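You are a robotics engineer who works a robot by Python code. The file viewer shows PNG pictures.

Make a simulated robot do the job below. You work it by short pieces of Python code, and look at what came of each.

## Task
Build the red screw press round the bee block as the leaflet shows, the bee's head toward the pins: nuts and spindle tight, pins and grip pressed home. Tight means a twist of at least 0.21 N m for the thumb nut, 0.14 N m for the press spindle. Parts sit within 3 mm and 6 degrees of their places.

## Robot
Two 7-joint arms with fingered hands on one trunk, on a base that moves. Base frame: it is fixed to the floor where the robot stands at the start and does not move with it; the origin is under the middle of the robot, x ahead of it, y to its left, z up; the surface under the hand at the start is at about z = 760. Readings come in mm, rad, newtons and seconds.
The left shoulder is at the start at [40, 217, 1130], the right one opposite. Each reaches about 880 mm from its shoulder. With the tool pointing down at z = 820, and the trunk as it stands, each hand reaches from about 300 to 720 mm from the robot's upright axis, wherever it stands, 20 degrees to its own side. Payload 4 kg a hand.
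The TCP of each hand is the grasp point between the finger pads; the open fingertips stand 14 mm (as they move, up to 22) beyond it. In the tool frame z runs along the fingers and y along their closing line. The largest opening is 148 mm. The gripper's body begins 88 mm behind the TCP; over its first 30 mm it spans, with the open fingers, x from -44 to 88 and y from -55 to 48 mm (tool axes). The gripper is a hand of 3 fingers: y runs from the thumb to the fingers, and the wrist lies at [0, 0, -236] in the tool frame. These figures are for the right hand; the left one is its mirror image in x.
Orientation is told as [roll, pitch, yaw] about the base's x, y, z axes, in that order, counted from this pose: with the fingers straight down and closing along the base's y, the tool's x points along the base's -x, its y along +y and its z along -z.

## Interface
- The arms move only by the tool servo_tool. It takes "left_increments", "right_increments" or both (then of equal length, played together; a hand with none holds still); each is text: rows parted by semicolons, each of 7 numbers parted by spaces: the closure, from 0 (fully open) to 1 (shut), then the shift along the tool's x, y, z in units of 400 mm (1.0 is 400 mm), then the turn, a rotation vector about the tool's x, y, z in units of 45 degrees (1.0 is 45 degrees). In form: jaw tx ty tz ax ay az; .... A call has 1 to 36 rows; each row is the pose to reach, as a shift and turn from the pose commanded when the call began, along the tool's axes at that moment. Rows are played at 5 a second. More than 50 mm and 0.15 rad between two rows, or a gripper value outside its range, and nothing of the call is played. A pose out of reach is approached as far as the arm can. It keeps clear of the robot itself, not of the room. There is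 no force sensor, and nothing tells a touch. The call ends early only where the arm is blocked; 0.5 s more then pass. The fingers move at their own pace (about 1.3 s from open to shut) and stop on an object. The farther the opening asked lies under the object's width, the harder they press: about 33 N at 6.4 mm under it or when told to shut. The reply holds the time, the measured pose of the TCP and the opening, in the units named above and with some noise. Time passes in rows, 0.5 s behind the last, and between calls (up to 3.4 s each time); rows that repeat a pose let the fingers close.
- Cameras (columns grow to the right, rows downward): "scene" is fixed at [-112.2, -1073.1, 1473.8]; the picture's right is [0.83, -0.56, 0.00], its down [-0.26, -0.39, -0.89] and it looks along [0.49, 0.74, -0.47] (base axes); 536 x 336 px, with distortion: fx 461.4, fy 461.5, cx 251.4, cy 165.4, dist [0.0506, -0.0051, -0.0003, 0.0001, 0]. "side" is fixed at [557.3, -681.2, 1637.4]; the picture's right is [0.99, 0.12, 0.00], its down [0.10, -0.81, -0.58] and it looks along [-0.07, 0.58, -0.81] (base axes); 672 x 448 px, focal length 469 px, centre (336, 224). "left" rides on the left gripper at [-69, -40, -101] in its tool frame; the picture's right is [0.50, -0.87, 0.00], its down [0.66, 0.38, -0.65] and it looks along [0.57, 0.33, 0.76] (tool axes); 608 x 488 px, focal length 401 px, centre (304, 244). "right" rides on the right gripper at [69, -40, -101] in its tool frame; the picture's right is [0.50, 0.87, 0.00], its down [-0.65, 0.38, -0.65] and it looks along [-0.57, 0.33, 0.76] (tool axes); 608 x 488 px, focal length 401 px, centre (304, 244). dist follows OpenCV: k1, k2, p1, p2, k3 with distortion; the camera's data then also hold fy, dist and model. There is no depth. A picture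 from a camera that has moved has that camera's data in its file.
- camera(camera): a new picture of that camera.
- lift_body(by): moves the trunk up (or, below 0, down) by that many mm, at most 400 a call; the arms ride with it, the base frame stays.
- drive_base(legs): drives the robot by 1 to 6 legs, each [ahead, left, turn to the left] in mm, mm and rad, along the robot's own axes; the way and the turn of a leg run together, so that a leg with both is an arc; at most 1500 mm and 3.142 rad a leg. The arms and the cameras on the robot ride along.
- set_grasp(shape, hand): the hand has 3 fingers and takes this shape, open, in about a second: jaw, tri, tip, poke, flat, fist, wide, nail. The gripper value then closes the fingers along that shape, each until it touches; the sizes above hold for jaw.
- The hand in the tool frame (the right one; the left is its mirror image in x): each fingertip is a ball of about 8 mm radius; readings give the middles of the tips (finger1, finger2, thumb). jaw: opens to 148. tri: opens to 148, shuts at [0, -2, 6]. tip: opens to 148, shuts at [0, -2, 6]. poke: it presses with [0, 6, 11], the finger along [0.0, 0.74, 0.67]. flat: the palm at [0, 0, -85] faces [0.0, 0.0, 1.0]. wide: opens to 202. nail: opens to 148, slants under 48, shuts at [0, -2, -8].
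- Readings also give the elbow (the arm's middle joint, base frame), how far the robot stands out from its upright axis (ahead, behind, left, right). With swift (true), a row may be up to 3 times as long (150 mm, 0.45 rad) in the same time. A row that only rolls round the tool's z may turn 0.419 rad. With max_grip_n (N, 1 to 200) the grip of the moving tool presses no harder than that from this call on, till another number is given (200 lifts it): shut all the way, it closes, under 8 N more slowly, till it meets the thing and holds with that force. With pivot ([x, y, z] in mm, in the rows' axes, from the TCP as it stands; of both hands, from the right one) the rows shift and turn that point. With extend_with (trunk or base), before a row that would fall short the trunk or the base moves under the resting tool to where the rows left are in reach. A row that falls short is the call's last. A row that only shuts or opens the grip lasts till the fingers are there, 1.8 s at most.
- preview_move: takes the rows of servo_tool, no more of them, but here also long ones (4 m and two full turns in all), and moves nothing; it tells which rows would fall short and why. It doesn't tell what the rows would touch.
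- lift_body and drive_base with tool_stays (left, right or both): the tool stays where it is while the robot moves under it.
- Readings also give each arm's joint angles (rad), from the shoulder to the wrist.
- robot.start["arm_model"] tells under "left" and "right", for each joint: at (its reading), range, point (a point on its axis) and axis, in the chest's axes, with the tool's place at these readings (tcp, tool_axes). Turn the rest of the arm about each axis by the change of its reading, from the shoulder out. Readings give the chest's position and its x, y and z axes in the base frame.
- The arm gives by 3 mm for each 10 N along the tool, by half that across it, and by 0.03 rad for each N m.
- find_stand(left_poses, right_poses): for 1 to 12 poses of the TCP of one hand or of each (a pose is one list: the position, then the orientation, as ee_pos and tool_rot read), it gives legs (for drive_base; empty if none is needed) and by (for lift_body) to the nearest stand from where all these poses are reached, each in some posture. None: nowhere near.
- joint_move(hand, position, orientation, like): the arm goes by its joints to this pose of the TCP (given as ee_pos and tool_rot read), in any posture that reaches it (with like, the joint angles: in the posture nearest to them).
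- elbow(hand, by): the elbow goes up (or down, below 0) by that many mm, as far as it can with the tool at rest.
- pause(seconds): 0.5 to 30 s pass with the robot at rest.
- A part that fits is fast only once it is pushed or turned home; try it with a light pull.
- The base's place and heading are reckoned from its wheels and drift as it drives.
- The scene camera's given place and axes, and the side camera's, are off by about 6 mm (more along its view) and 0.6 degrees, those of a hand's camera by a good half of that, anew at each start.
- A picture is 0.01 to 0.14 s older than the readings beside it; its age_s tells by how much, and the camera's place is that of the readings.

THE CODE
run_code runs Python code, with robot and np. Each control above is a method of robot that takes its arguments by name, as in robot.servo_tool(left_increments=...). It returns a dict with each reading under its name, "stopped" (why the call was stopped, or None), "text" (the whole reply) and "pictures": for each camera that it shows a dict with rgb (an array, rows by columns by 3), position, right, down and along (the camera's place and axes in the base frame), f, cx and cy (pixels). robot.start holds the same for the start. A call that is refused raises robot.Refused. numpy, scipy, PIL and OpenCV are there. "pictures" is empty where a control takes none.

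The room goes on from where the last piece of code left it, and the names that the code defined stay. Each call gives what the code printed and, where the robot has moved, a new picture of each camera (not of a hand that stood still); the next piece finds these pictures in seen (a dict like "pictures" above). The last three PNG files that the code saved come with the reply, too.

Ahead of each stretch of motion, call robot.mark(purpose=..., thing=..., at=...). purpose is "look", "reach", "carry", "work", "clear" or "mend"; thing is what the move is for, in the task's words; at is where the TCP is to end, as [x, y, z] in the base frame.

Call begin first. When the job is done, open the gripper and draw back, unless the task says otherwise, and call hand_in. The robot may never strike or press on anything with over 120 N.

Request:
begin()

```text
The code runs in /workdir/runs/start0.
clock: 0.0
left_ee_pos: [451.5, 28.6, 1087.6]
left_tool_rot: [0.0, 0.002, 0.0]
left_grip_width: 147.8
left_shape: jaw
left_fingertips: [[-71.8, 40.9, 5.9], [71.4, 40.8, 5.8], [-0.3, -81.9, 5.0]]
left_joint angles: [2.021, 0.291, -1.573, 1.63, -1.824, 2.053, -0.901]
left_elbow: [363.3, 288.8, 1285.2]
right_ee_pos: [383.0, -355.0, 1155.1]
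right_tool_rot: [0.001, 0.0, -0.002]
right_grip_width: 148.1
right_shape: jaw
right_fingertips: [[71.9, 41.2, 6.2], [-70.6, 40.9, 5.7], [0.5, -82.3, 6.3]]
right_joint angles: [-0.201, 2.37, 0.433, 1.81, -1.354, 1.817, 1.478]
right_elbow: [120.6, -462.5, 1389.1]
trunk travel left (down, up): [-300.0, 206.0]
robot x, y, heading: [-1.6, -2.5, 0.006]
stands out: [546.0, 276.0, 349.0, 544.0]
chest position: [5.7, -1.8, 1127.8]
chest axes: [[1.0, 0.0, -0.0039], [0.0, 1.0, 0.0013], [0.0039, -0.0013, 1.0]]
at 0 s; pictures: scene, right, left, side
```

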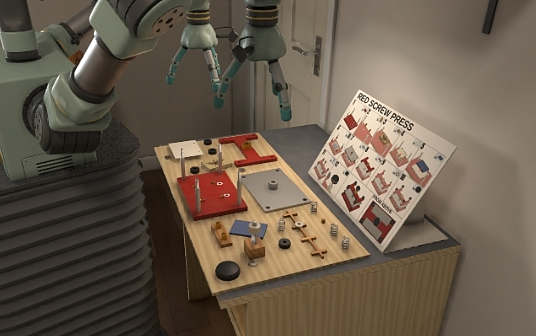

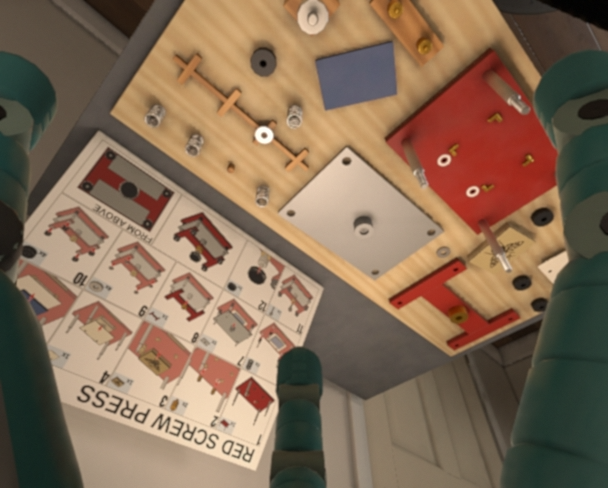

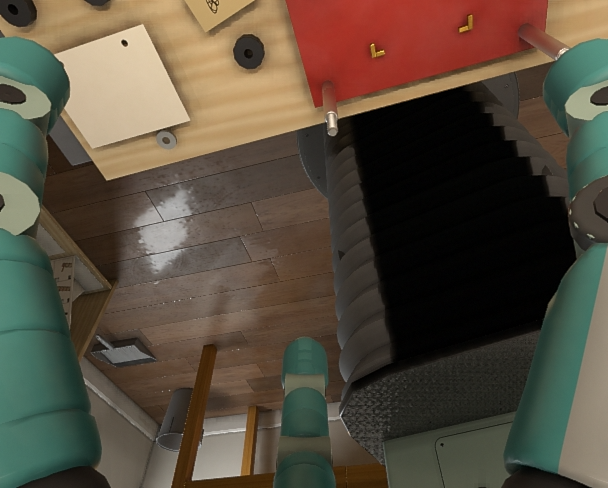

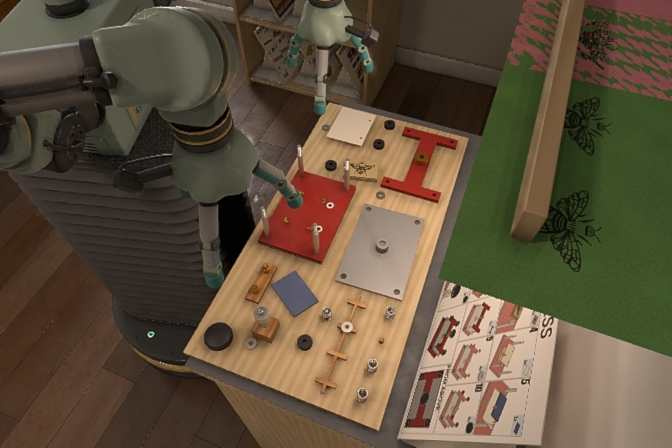

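```python
import numpy as np, cv2, os
from PIL import Image
print(os.getcwd(), robot.start.keys())
P=robot.start['pictures']
for k,v in P.items():
    print(k,{a:(b if a!='rgb' else b.shape) for a,b in v.items()})
print(robot.start['arm_model'])
def crop(img,x0,y0,x1,y1,s,name,rot=0):
    im=Image.fromarray(np.asarray(img).astype(np.uint8)).crop((x0,y0,x1,y1)).resize((int((x1-x0)*s),int((y1-y0)*s)),Image.LANCZOS)
    if rot: im=im.rotate(rot,expand=True)
    im.save(name)
crop(P['right']['rgb'],0,120,340,480,3.5,'a.png',180)
crop(P['scene']['rgb'],290,80,470,260,6,'b.png')
crop(P['side']['rgb'],170,90,490,440,3.5,'c.png')
```

```text
/workdir/runs/start0 dict_keys(['stopped', 'text', 'clock', 'left_ee_pos', 'left_tool_rot', 'left_grip_width', 'left_shape', 'left_fingertips', 'left_joint angles', 'left_elbow', 'right_ee_pos', 'right_tool_rot', 'right_grip_width', 'right_shape', 'right_fingertips', 'right_joint angles', 'right_elbow', 'trunk travel left (down, up)', 'robot x, y, heading', 'stands out', 'chest position', 'chest axes', 'pictures', 'arm_model'])
scene {'position': array([ -112.2, -1073.1,  1473.8]), 'right': array([ 0.8307, -0.5568,  0.    ]), 'down': array([-0.2589, -0.3862, -0.8853]), 'along': array([ 0.4929,  0.7354, -0.465 ]), 'f': 461.4, 'cx': 251.4, 'cy': 165.4, 'fy': 461.5, 'dist': array([ 0.0506, -0.0051, -0.0003,  0.0001,  0.    ]), 'model': 'radial', 'age_s': 0.033, 'rgb': (336, 536, 3)}
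right {'position': array([ 314.5, -396.7, 1255.5]), 'right': array([-4.989e-01,  8.666e-01,  2.000e-04]), 'down': array([0.6551, 0.3769, 0.6548]), 'along': array([ 0.5673,  0.3269, -0.7559]), 'f': 401.4, 'cx': 304.0, 'cy': 244.0, 'age_s': 0.027, 'rgb': (488, 608, 3)}
left {'position': array([ 520. ,  -13. , 1188.1]), 'right': array([-0.5006, -0.8657,  0.001 ]), 'down': array([-0.6532,  0.3785,  0.6558]), 'along': array([-0.568 ,  0.3276, -0.755 ]), 'f': 401.4, 'cx': 304.0, 'cy': 244.0, 'age_s': 0.05, 'rgb': (488, 608, 3)}
side {'position': array([ 557.3, -681.2, 1637.4]), 'right': array([0.9925, 0.1222, 0.    ]), 'down': array([ 0.0995, -0.8084, -0.5802]), 'along': array([-0.0709,  0.5759, -0.8145]), 'f': 468.9, 'cx': 336.0, 'cy': 224.0, 'age_s': 0.038, 'rgb': (448, 672, 3)}
{'left': {'at': [2.02144, 0.29077, -1.57307, 1.62961, -1.82369, 2.05216, -0.90024], 'range': [[-1.15192, 2.96706], [-0.40143, 2.56563], [-2.56563, 2.56563], [0.03491, 2.51327], [-2.86234, 2.86234], [-2.86234, 2.86234], [-3.00197, 3.00197]], 'point': [[35.6, 147.8, 0.8], [35.6, 218.0, 0.7], [130.0, 249.5, 46.7], [357.8, 294.1, 157.9], [402.5, 214.5, 179.7], [441.7, 30.7, 198.6], [442.1, 30.6, 143.6]], 'axis': [[0.0, -1.0, 0.0013], [-0.4391, 0.0011, 0.8985], [-0.8608, -0.2872, -0.4203], [0.4385, 0.001, -0.8987], [-0.2074, 0.9731, -0.1001], [0.5344, 0.6796, 0.5025], [-0.0066, 0.0017, 1.0]], 'slides': [False, False, False, False, False, False, False], 'tcp': [443.2, 30.3, -37.1], 'tool_axes': [[-1.0, -0.0005, -0.0066], [-0.0005, 1.0, -0.0017], [0.0066, -0.0017, -1.0]]}, 'right': {'at': [-0.20071, 2.36998, 0.43284, 1.81008, -1.35455, 1.81602, 1.47829], 'range': [[-1.15192, 2.96706], [-0.40143, 2.56563], [-2.56563, 2.56563], [0.03491, 2.51327], [-2.86234, 2.86234], [-2.86234, 2.86234], [-3.00197, 3.00197]],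 'point': [[35.6, -145.0, 1.1], [35.6, -215.1, 1.2], [51.0, -291.4, 78.4], [115.3, -460.4, 261.6], [205.0, -438.0, 277.5], [372.6, -351.6, 266.0], [373.1, -351.7, 211.0]], 'axis': [[0.0, -1.0, 0.0013], [-0.9807, 0.0003, 0.1955], [0.1402, -0.6964, 0.7039], [-0.2875, 0.6516, 0.7019], [0.8873, 0.4572, -0.061], [0.0853, 0.8617, -0.5002], [0.0085, -0.0009, -1.0]], 'slides': [False, False, False, False, False, False, False], 'tcp': [374.6, -351.8, 30.3], 'tool_axes': [[-1.0, 0.0012, -0.0085], [0.0012, 1.0, -0.0009], [0.0085, -0.0009, -1.0]]}}
at 0 s; pictures: a.png, b.png, c.png
```

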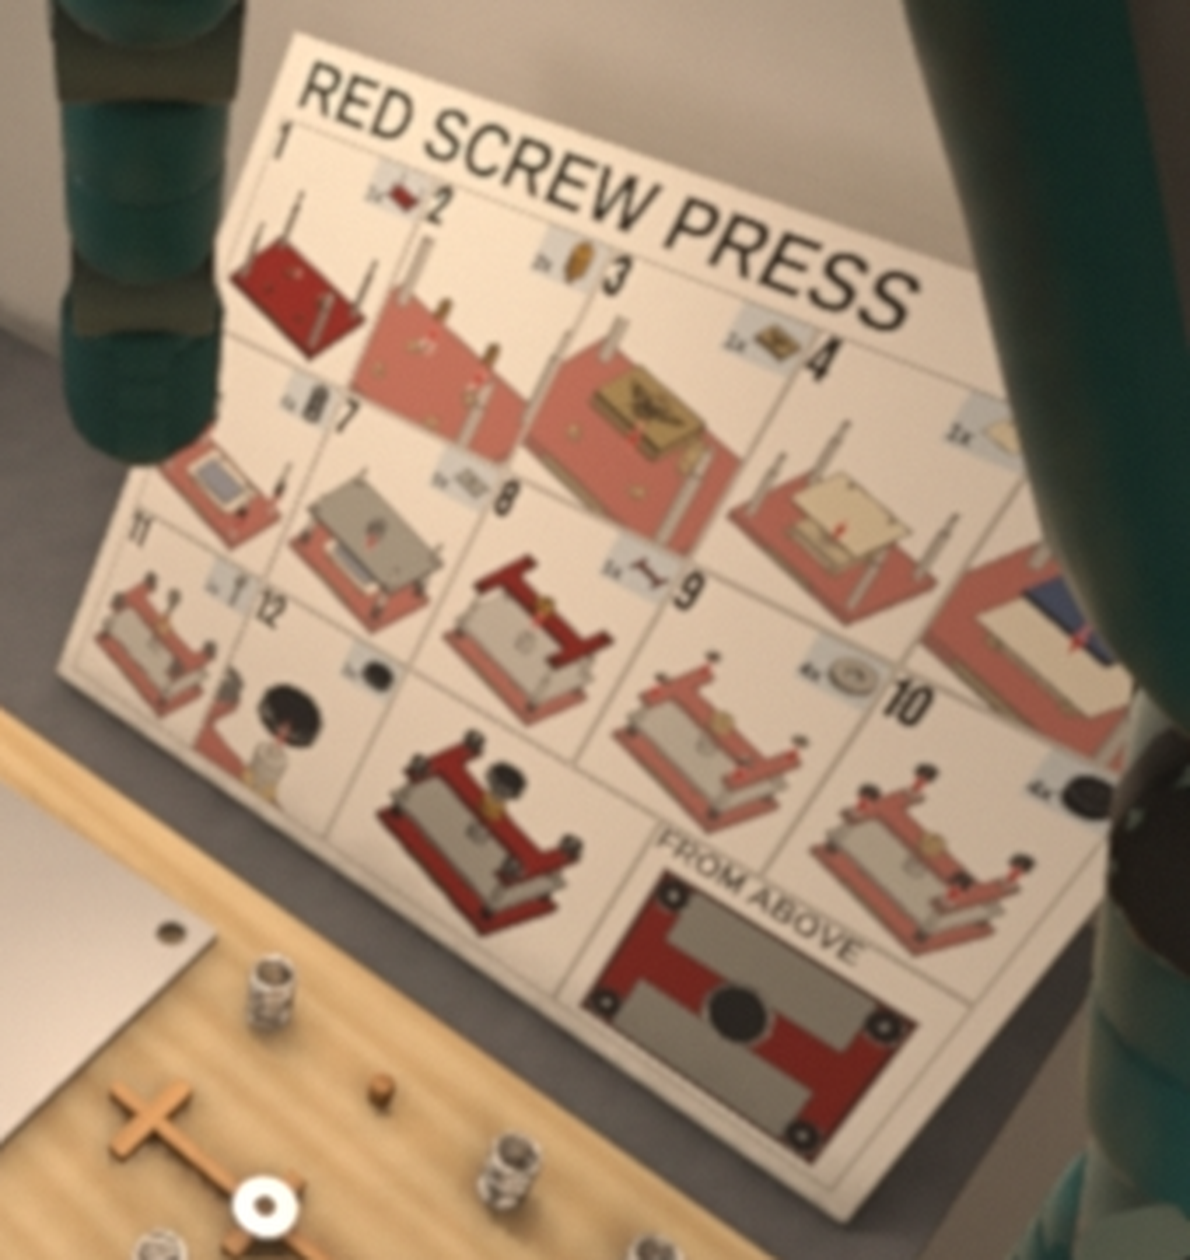

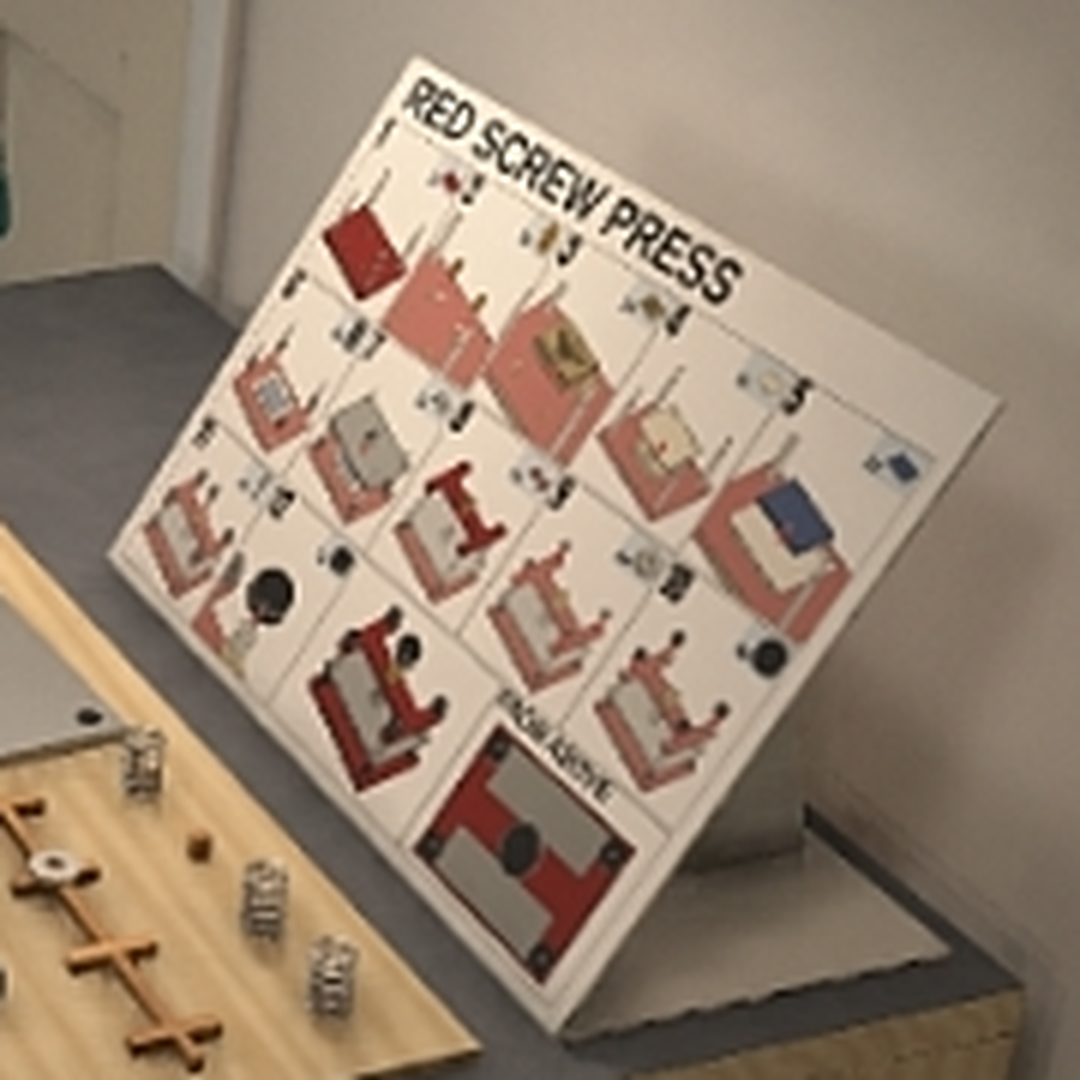

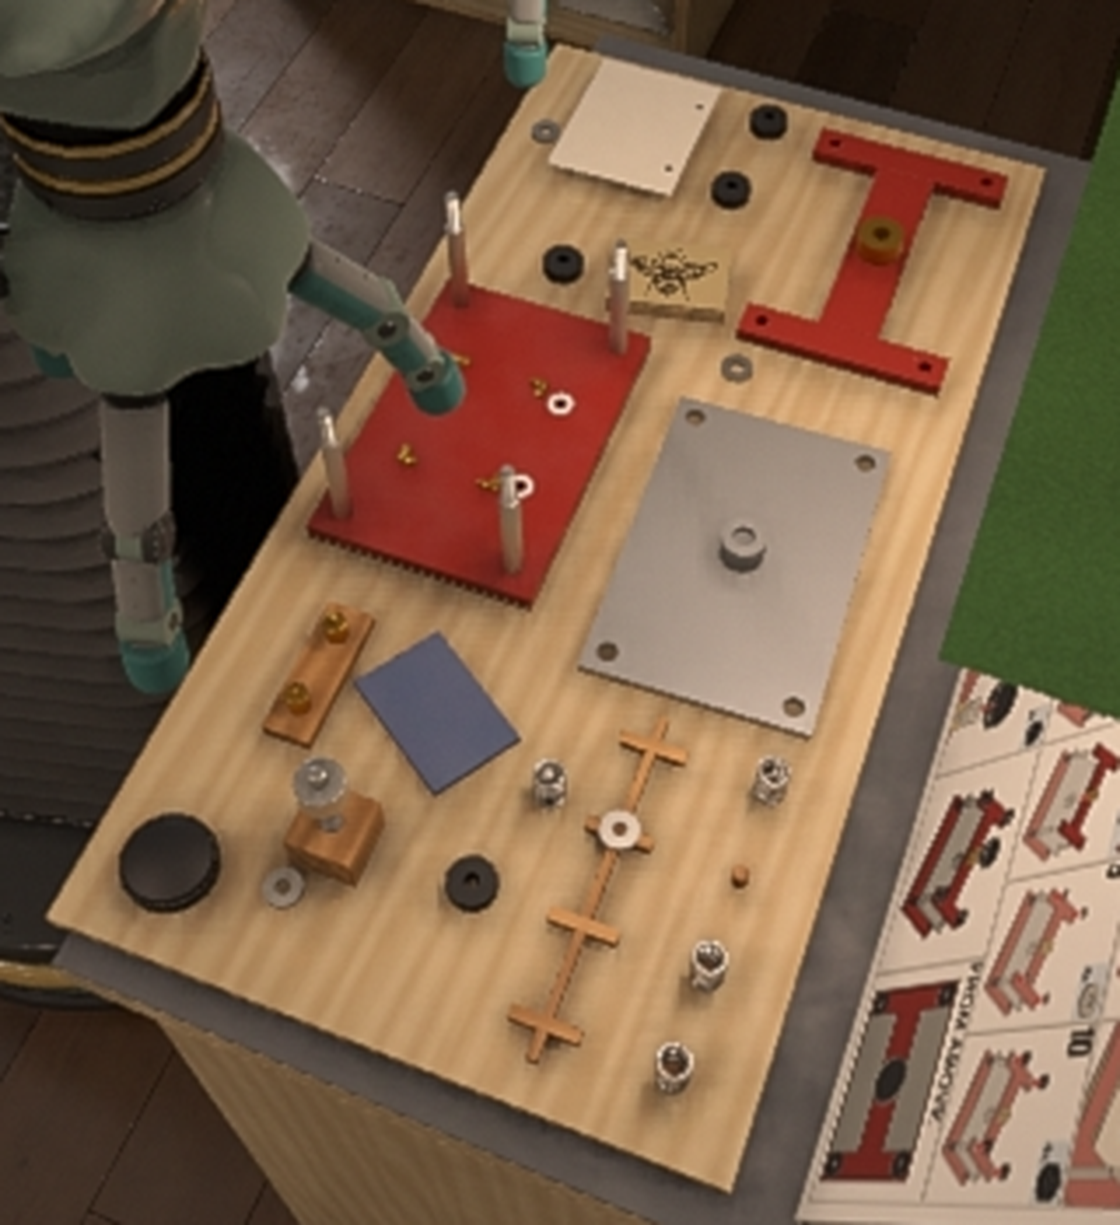

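```python
import time
def snap(cam,n=1):
    acc=None;L=[]
    for i in range(n):
        r=robot.camera(camera=cam); p=r['pictures'][cam]; L.append(p)
    q=dict(L[-1]); q['rgb']=np.mean([p['rgb'].astype(np.float32) for p in L],0)
    for k in ['position','right','down','along']:
        q[k]=np.mean([p[k] for p in L],0)
    q['r']=r
    return q
t=time.time()
S0={c:snap(c,6) for c in ['scene','side','right','left']}
print(time.time()-t, S0['left']['r']['text'])
def Rcam(p):
    R=np.array([p['right'],p['down'],p['along']],float)
    u,s,vt=np.linalg.svd(R); return u@vt
def proj(p,X):
    X=np.asarray(X,float); c=(X-p['position'])@Rcam(p).T
    x=c[...,0]/c[...,2]; y=c[...,1]/c[...,2]
    if 'dist' in p:
        k1,k2,p1,p2,k3=p['dist']; r2=x*x+y*y; g=1+k1*r2+k2*r2**2+k3*r2**3
        x,y=x*g+2*p1*x*y+p2*(r2+2*x*x), y*g+p1*(r2+2*y*y)+2*p2*x*y
    return np.stack([p['cx']+p['f']*x,p['cy']+p.get('fy',p['f'])*y],-1)
def ray(p,u,v):
    x=(u-p['cx'])/p['f']; y=(v-p['cy'])/p.get('fy',p['f'])
    if 'dist' in p:
        K=np.array([[p['f'],0,p['cx']],[0,p['fy'],p['cy']],[0,0,1]])
        x,y=cv2.undistortPoints(np.array([[[u,v]]],float),K,np.array(p['dist']))[0,0]
    d=np.array([x,y,1.])@Rcam(p); return d/np.linalg.norm(d)
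def onz(p,u,v,z):
    d=ray(p,u,v); o=p['position']; return o+d*(z-o[2])/d[2]
def tri(obs):
    A=np.zeros((3,3));b=np.zeros(3)
    for p,u,v in obs:
        d=ray(p,u,v);M=np.eye(3)-np.outer(d,d);A+=M;b+=M@p['position']
    X=np.linalg.solve(A,b)
    return X,[np.round(proj(p,X)-[u,v],1) for p,u,v in obs]
crop(S0['right']['rgb'],100,0,608,370,2.6,'a.png')
crop(S0['scene']['rgb'],140,120,380,300,5.5,'b.png')
crop(S0['left']['rgb'],0,0,608,200,2.3,'c.png')
```

```text
9.471774339675903 taken
at 0 s; pictures: a.png, b.png, c.png
```

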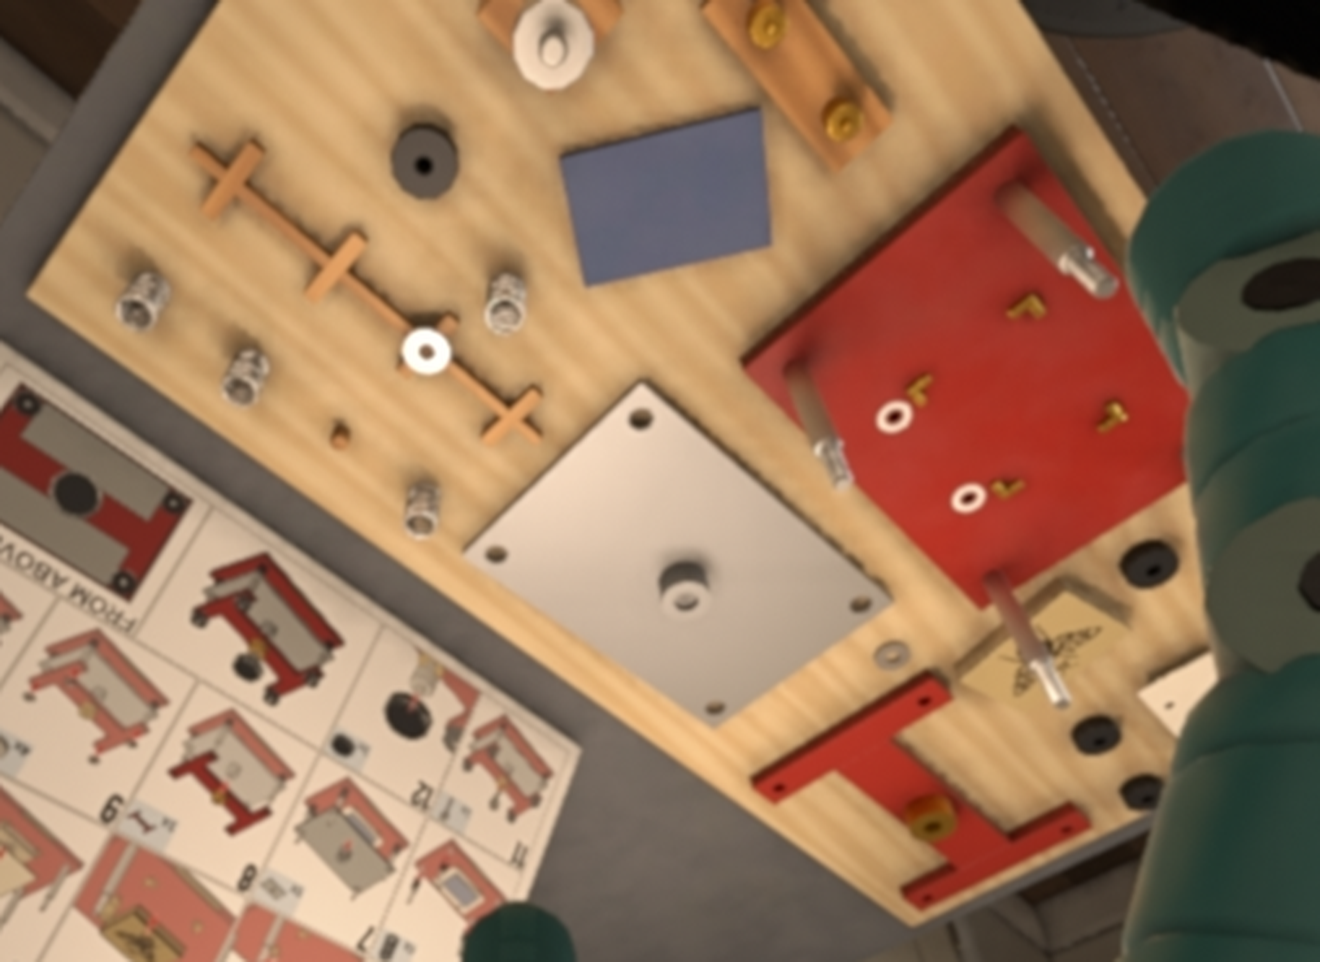

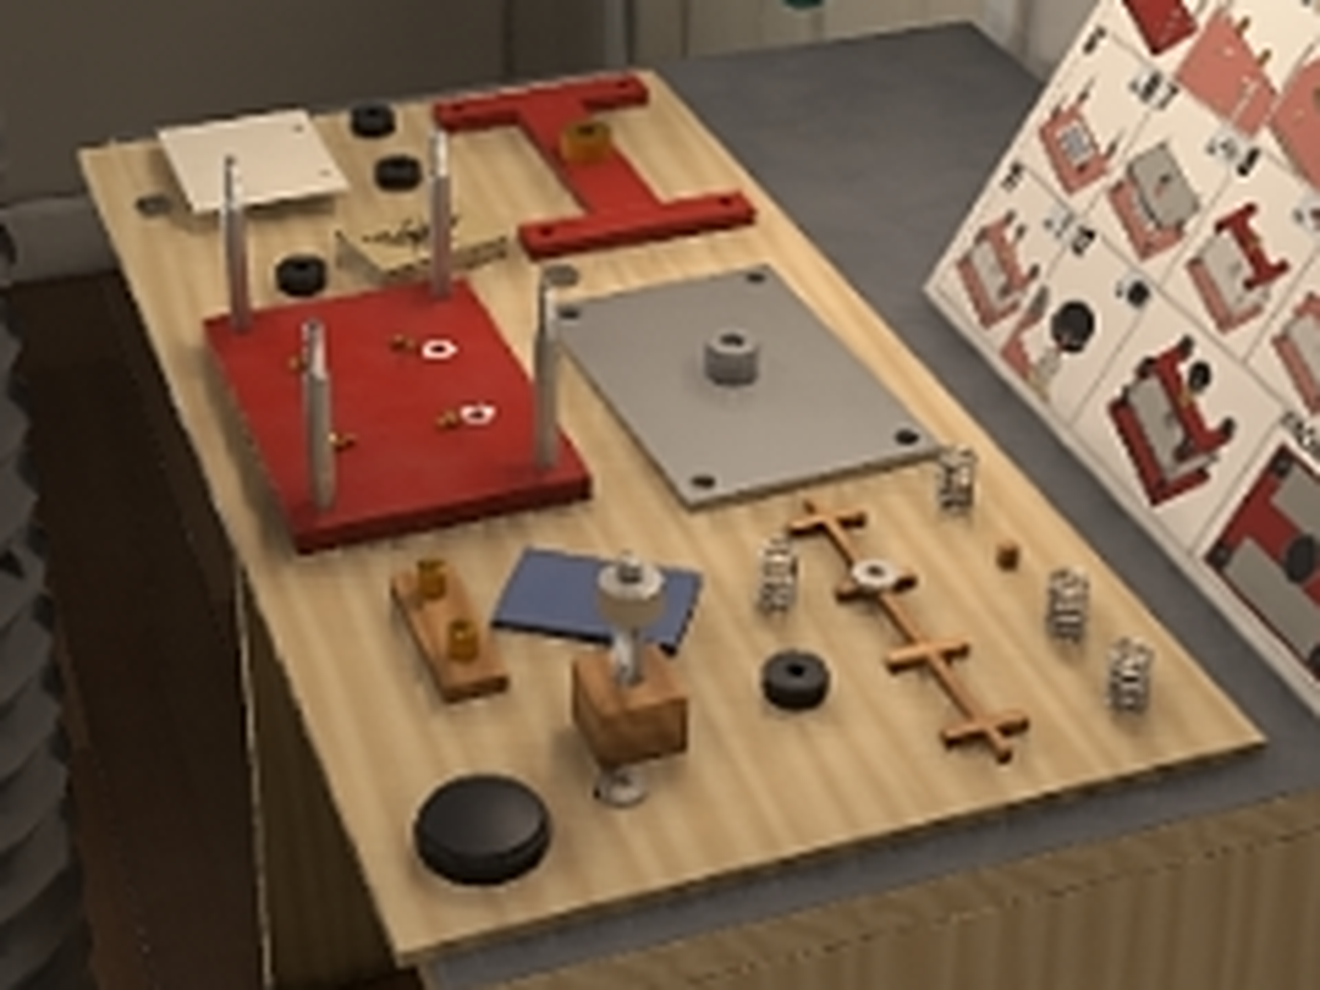

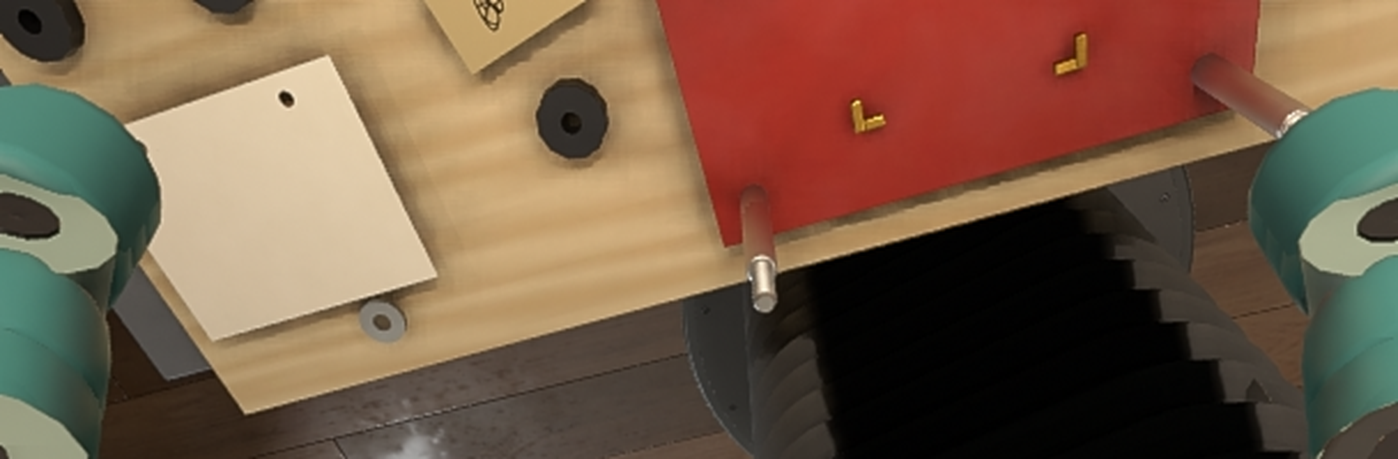

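```python
def ortho(p,z,x0,x1,y0,y1,s=2.0,grid=50,name=None):
    # image: up = +x, left = +y
    W=int((y1-y0)*s);H=int((x1-x0)*s)
    jj,ii=np.meshgrid(np.arange(W),np.arange(H))
    X=np.stack([x1-ii/s,y1-jj/s,np.full(ii.shape,float(z))],-1)
    uv=proj(p,X).astype(np.float32)
    im=cv2.remap(np.asarray(p['rgb'],np.float32),uv[...,0]-OFF,uv[...,1]-OFF,cv2.INTER_CUBIC).clip(0,255).astype(np.uint8)
    if grid:
        im=np.ascontiguousarray(im); ov=im.copy()
        for x in np.arange(np.ceil(x0/grid)*grid,x1,grid):
            i=int(round((x1-x)*s)); cv2.line(ov,(0,i),(W,i),(0,255,255),1); cv2.putText(im,str(int(x)),(2,i-2),0,0.45,(0,0,255),1);cv2.putText(ov,str(int(x)),(2,i-2),0,0.45,(0,0,255),1)
        for y in np.arange(np.ceil(y0/grid)*grid,y1,grid):
            j=int(round((y1-y)*s)); cv2.line(ov,(j,0),(j,H),(0,255,255),1); cv2.putText(im,str(int(y)),(j+2,12),0,0.45,(0,0,255),1);cv2.putText(ov,str(int(y)),(j+2,12),0,0.45,(0,0,255),1)
        im=cv2.addWeighted(im,0.7,ov,0.3,0)
    if name: Image.fromarray(im).save(name)
    return im
OFF=0.5
ortho(S0['side'],760,200,760,-520,320,1.8,name='a.png')
ortho(S0['right'],760,200,760,-520,320,1.8,name='b.png')
ortho(S0['scene'],760,200,760,-520,320,1.8,name='c.png');
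```

```text
at 0 s; pictures: a.png, b.png, c.png
```

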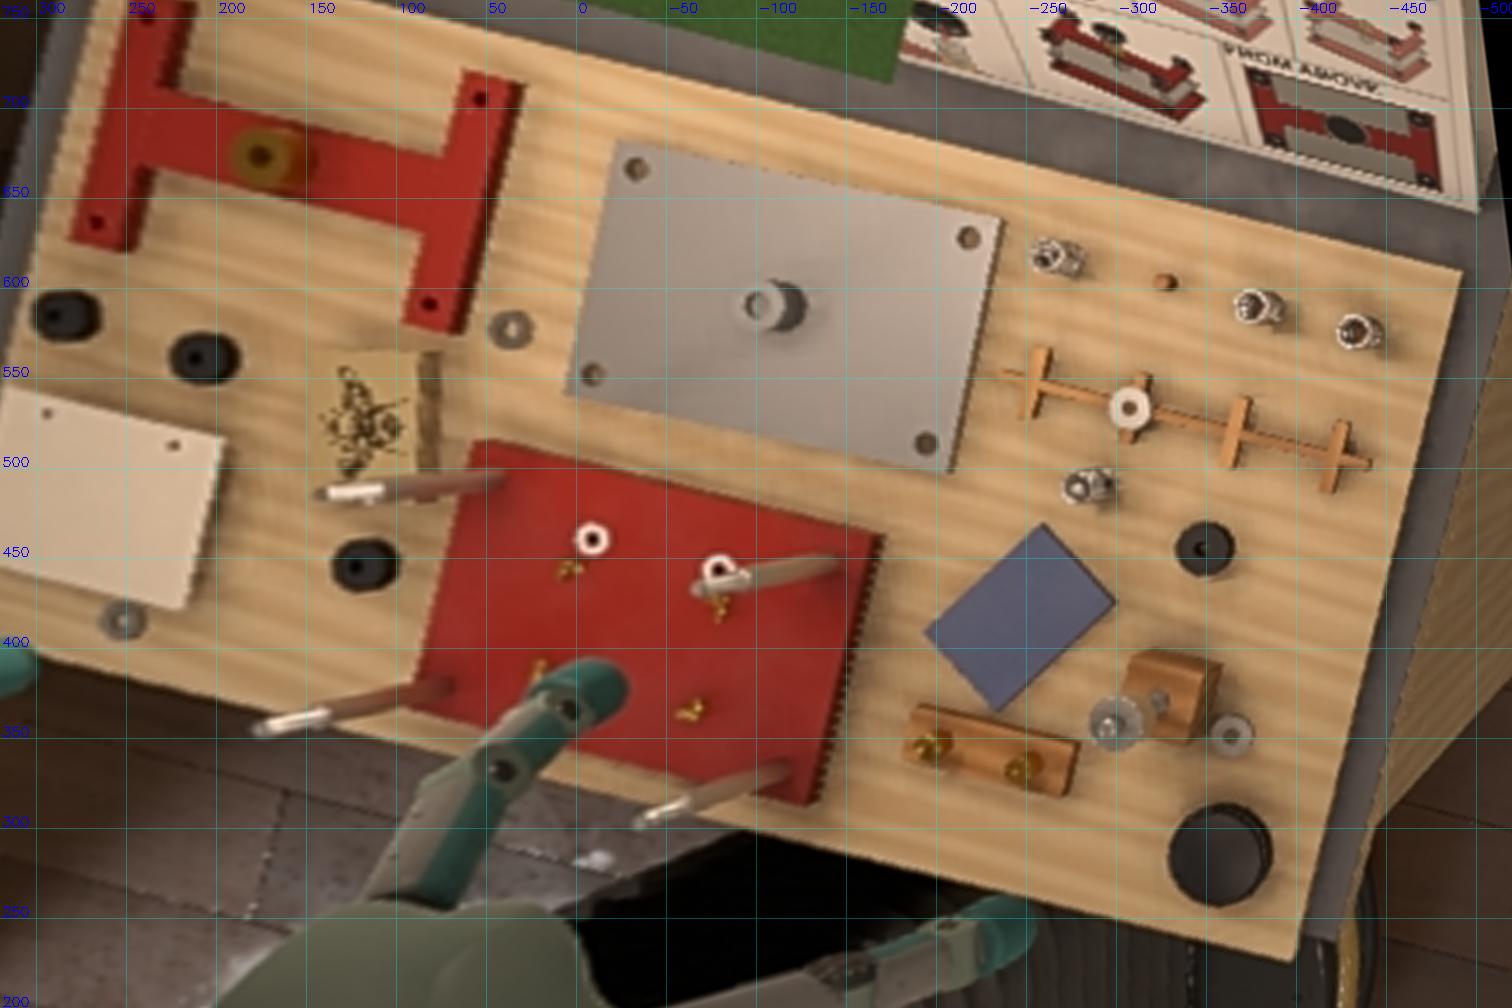

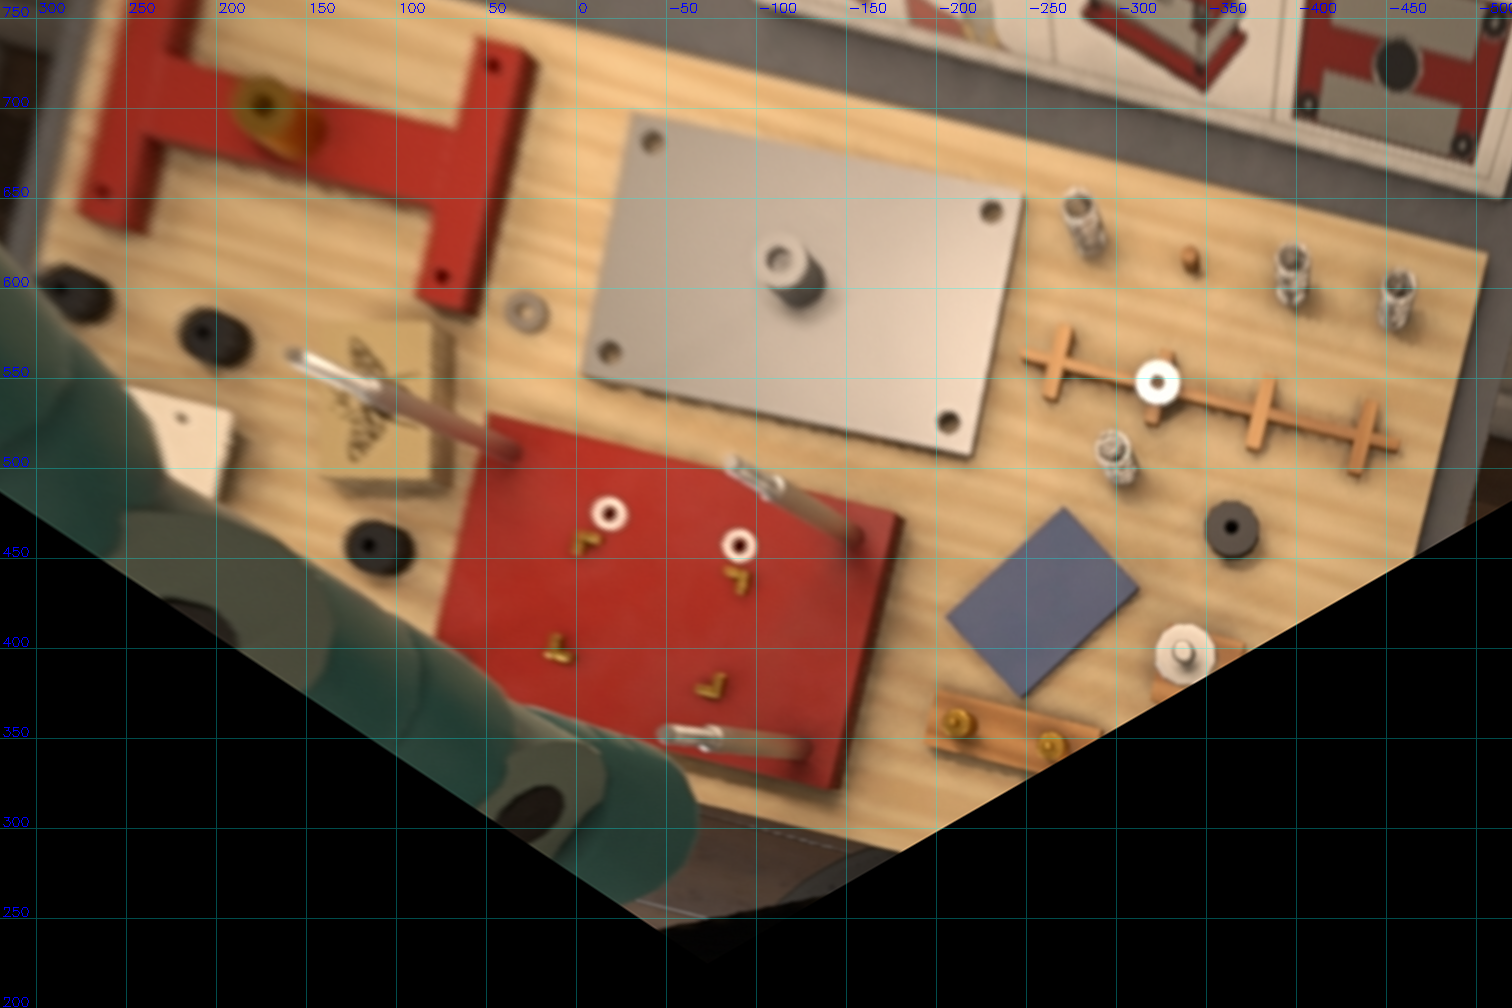

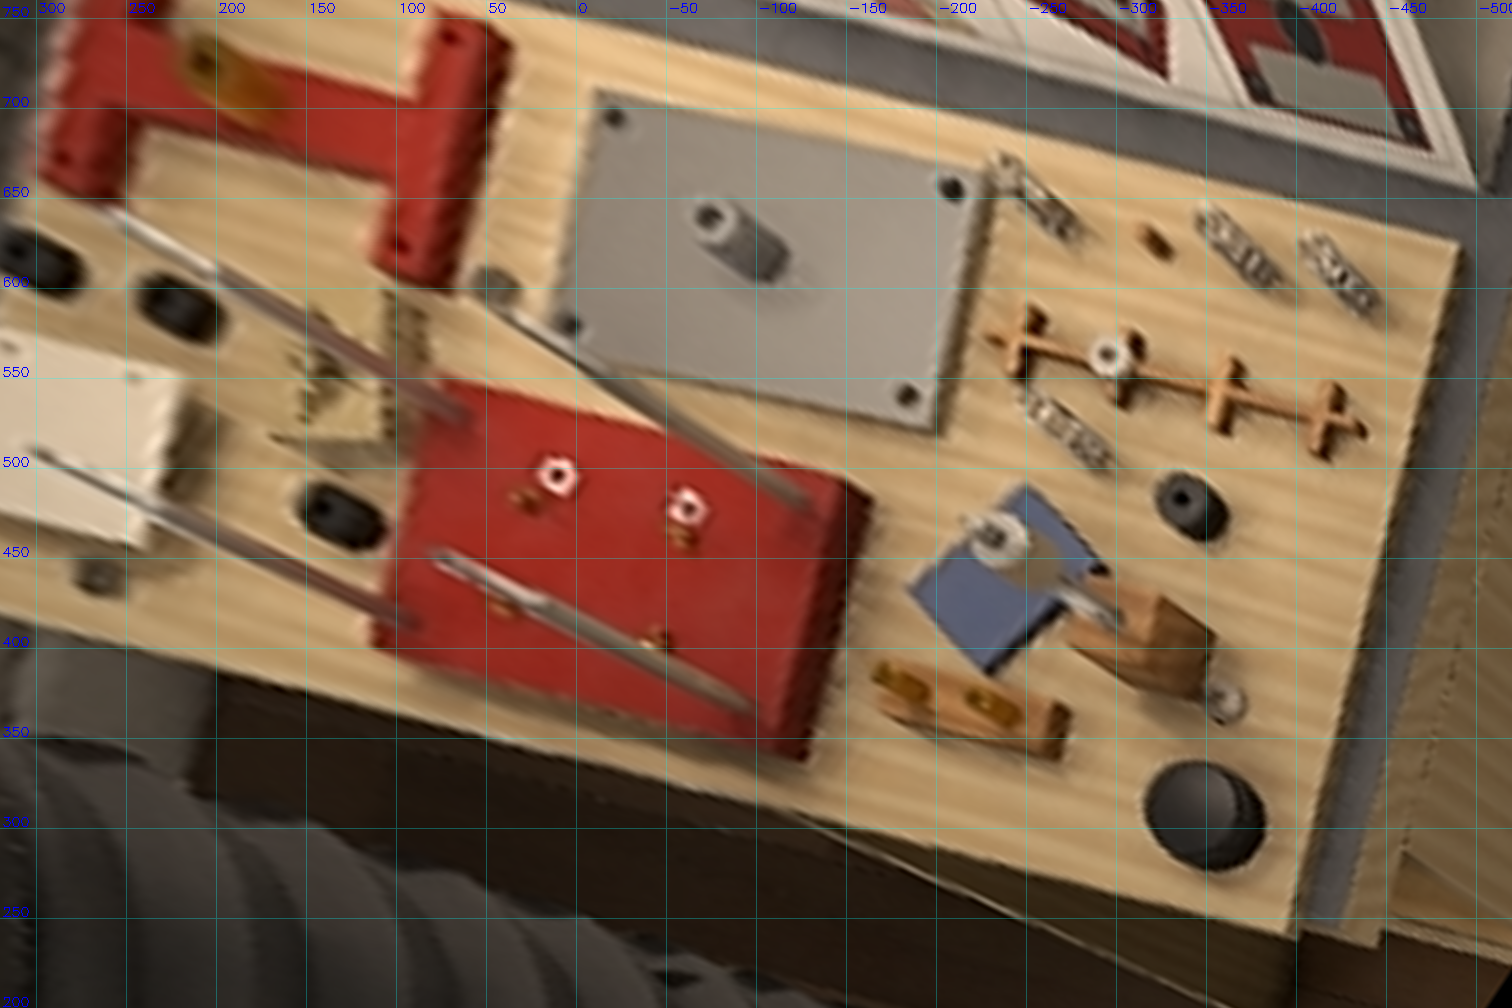

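```python
def warp(img,src,W,H,name):
    M=cv2.getPerspectiveTransform(np.float32(src),np.float32([[0,0],[W,0],[W,H],[0,H]]))
    im=cv2.warpPerspective(np.asarray(img,np.float32),M,(W,H),flags=cv2.INTER_CUBIC).clip(0,255).astype(np.uint8)
    Image.fromarray(im).save(name); return im
# corners of leaflet: TL,TR,BR,BL
warp(S0['scene']['rgb'],[[290+415/6-.5,80+55/6-.5],[290+1005/6-.5,80+398/6-.5],[290+557/6-.5,80+1037/6-.5],[290+105/6-.5,80+552/6-.5]],1500,1100,'a.png')
f=lambda a,b:[340-a/3.5-.5,480-b/3.5-.5]
warp(S0['right']['rgb'],[f(293,30),f(1560,465),f(845,1220),f(55,668)],1500,1100,'b.png')
crop(S0['side']['rgb'],390,270,570,448,6,'c.png',90)
```

```text
at 0 s; pictures: a.png, b.png, c.png
```

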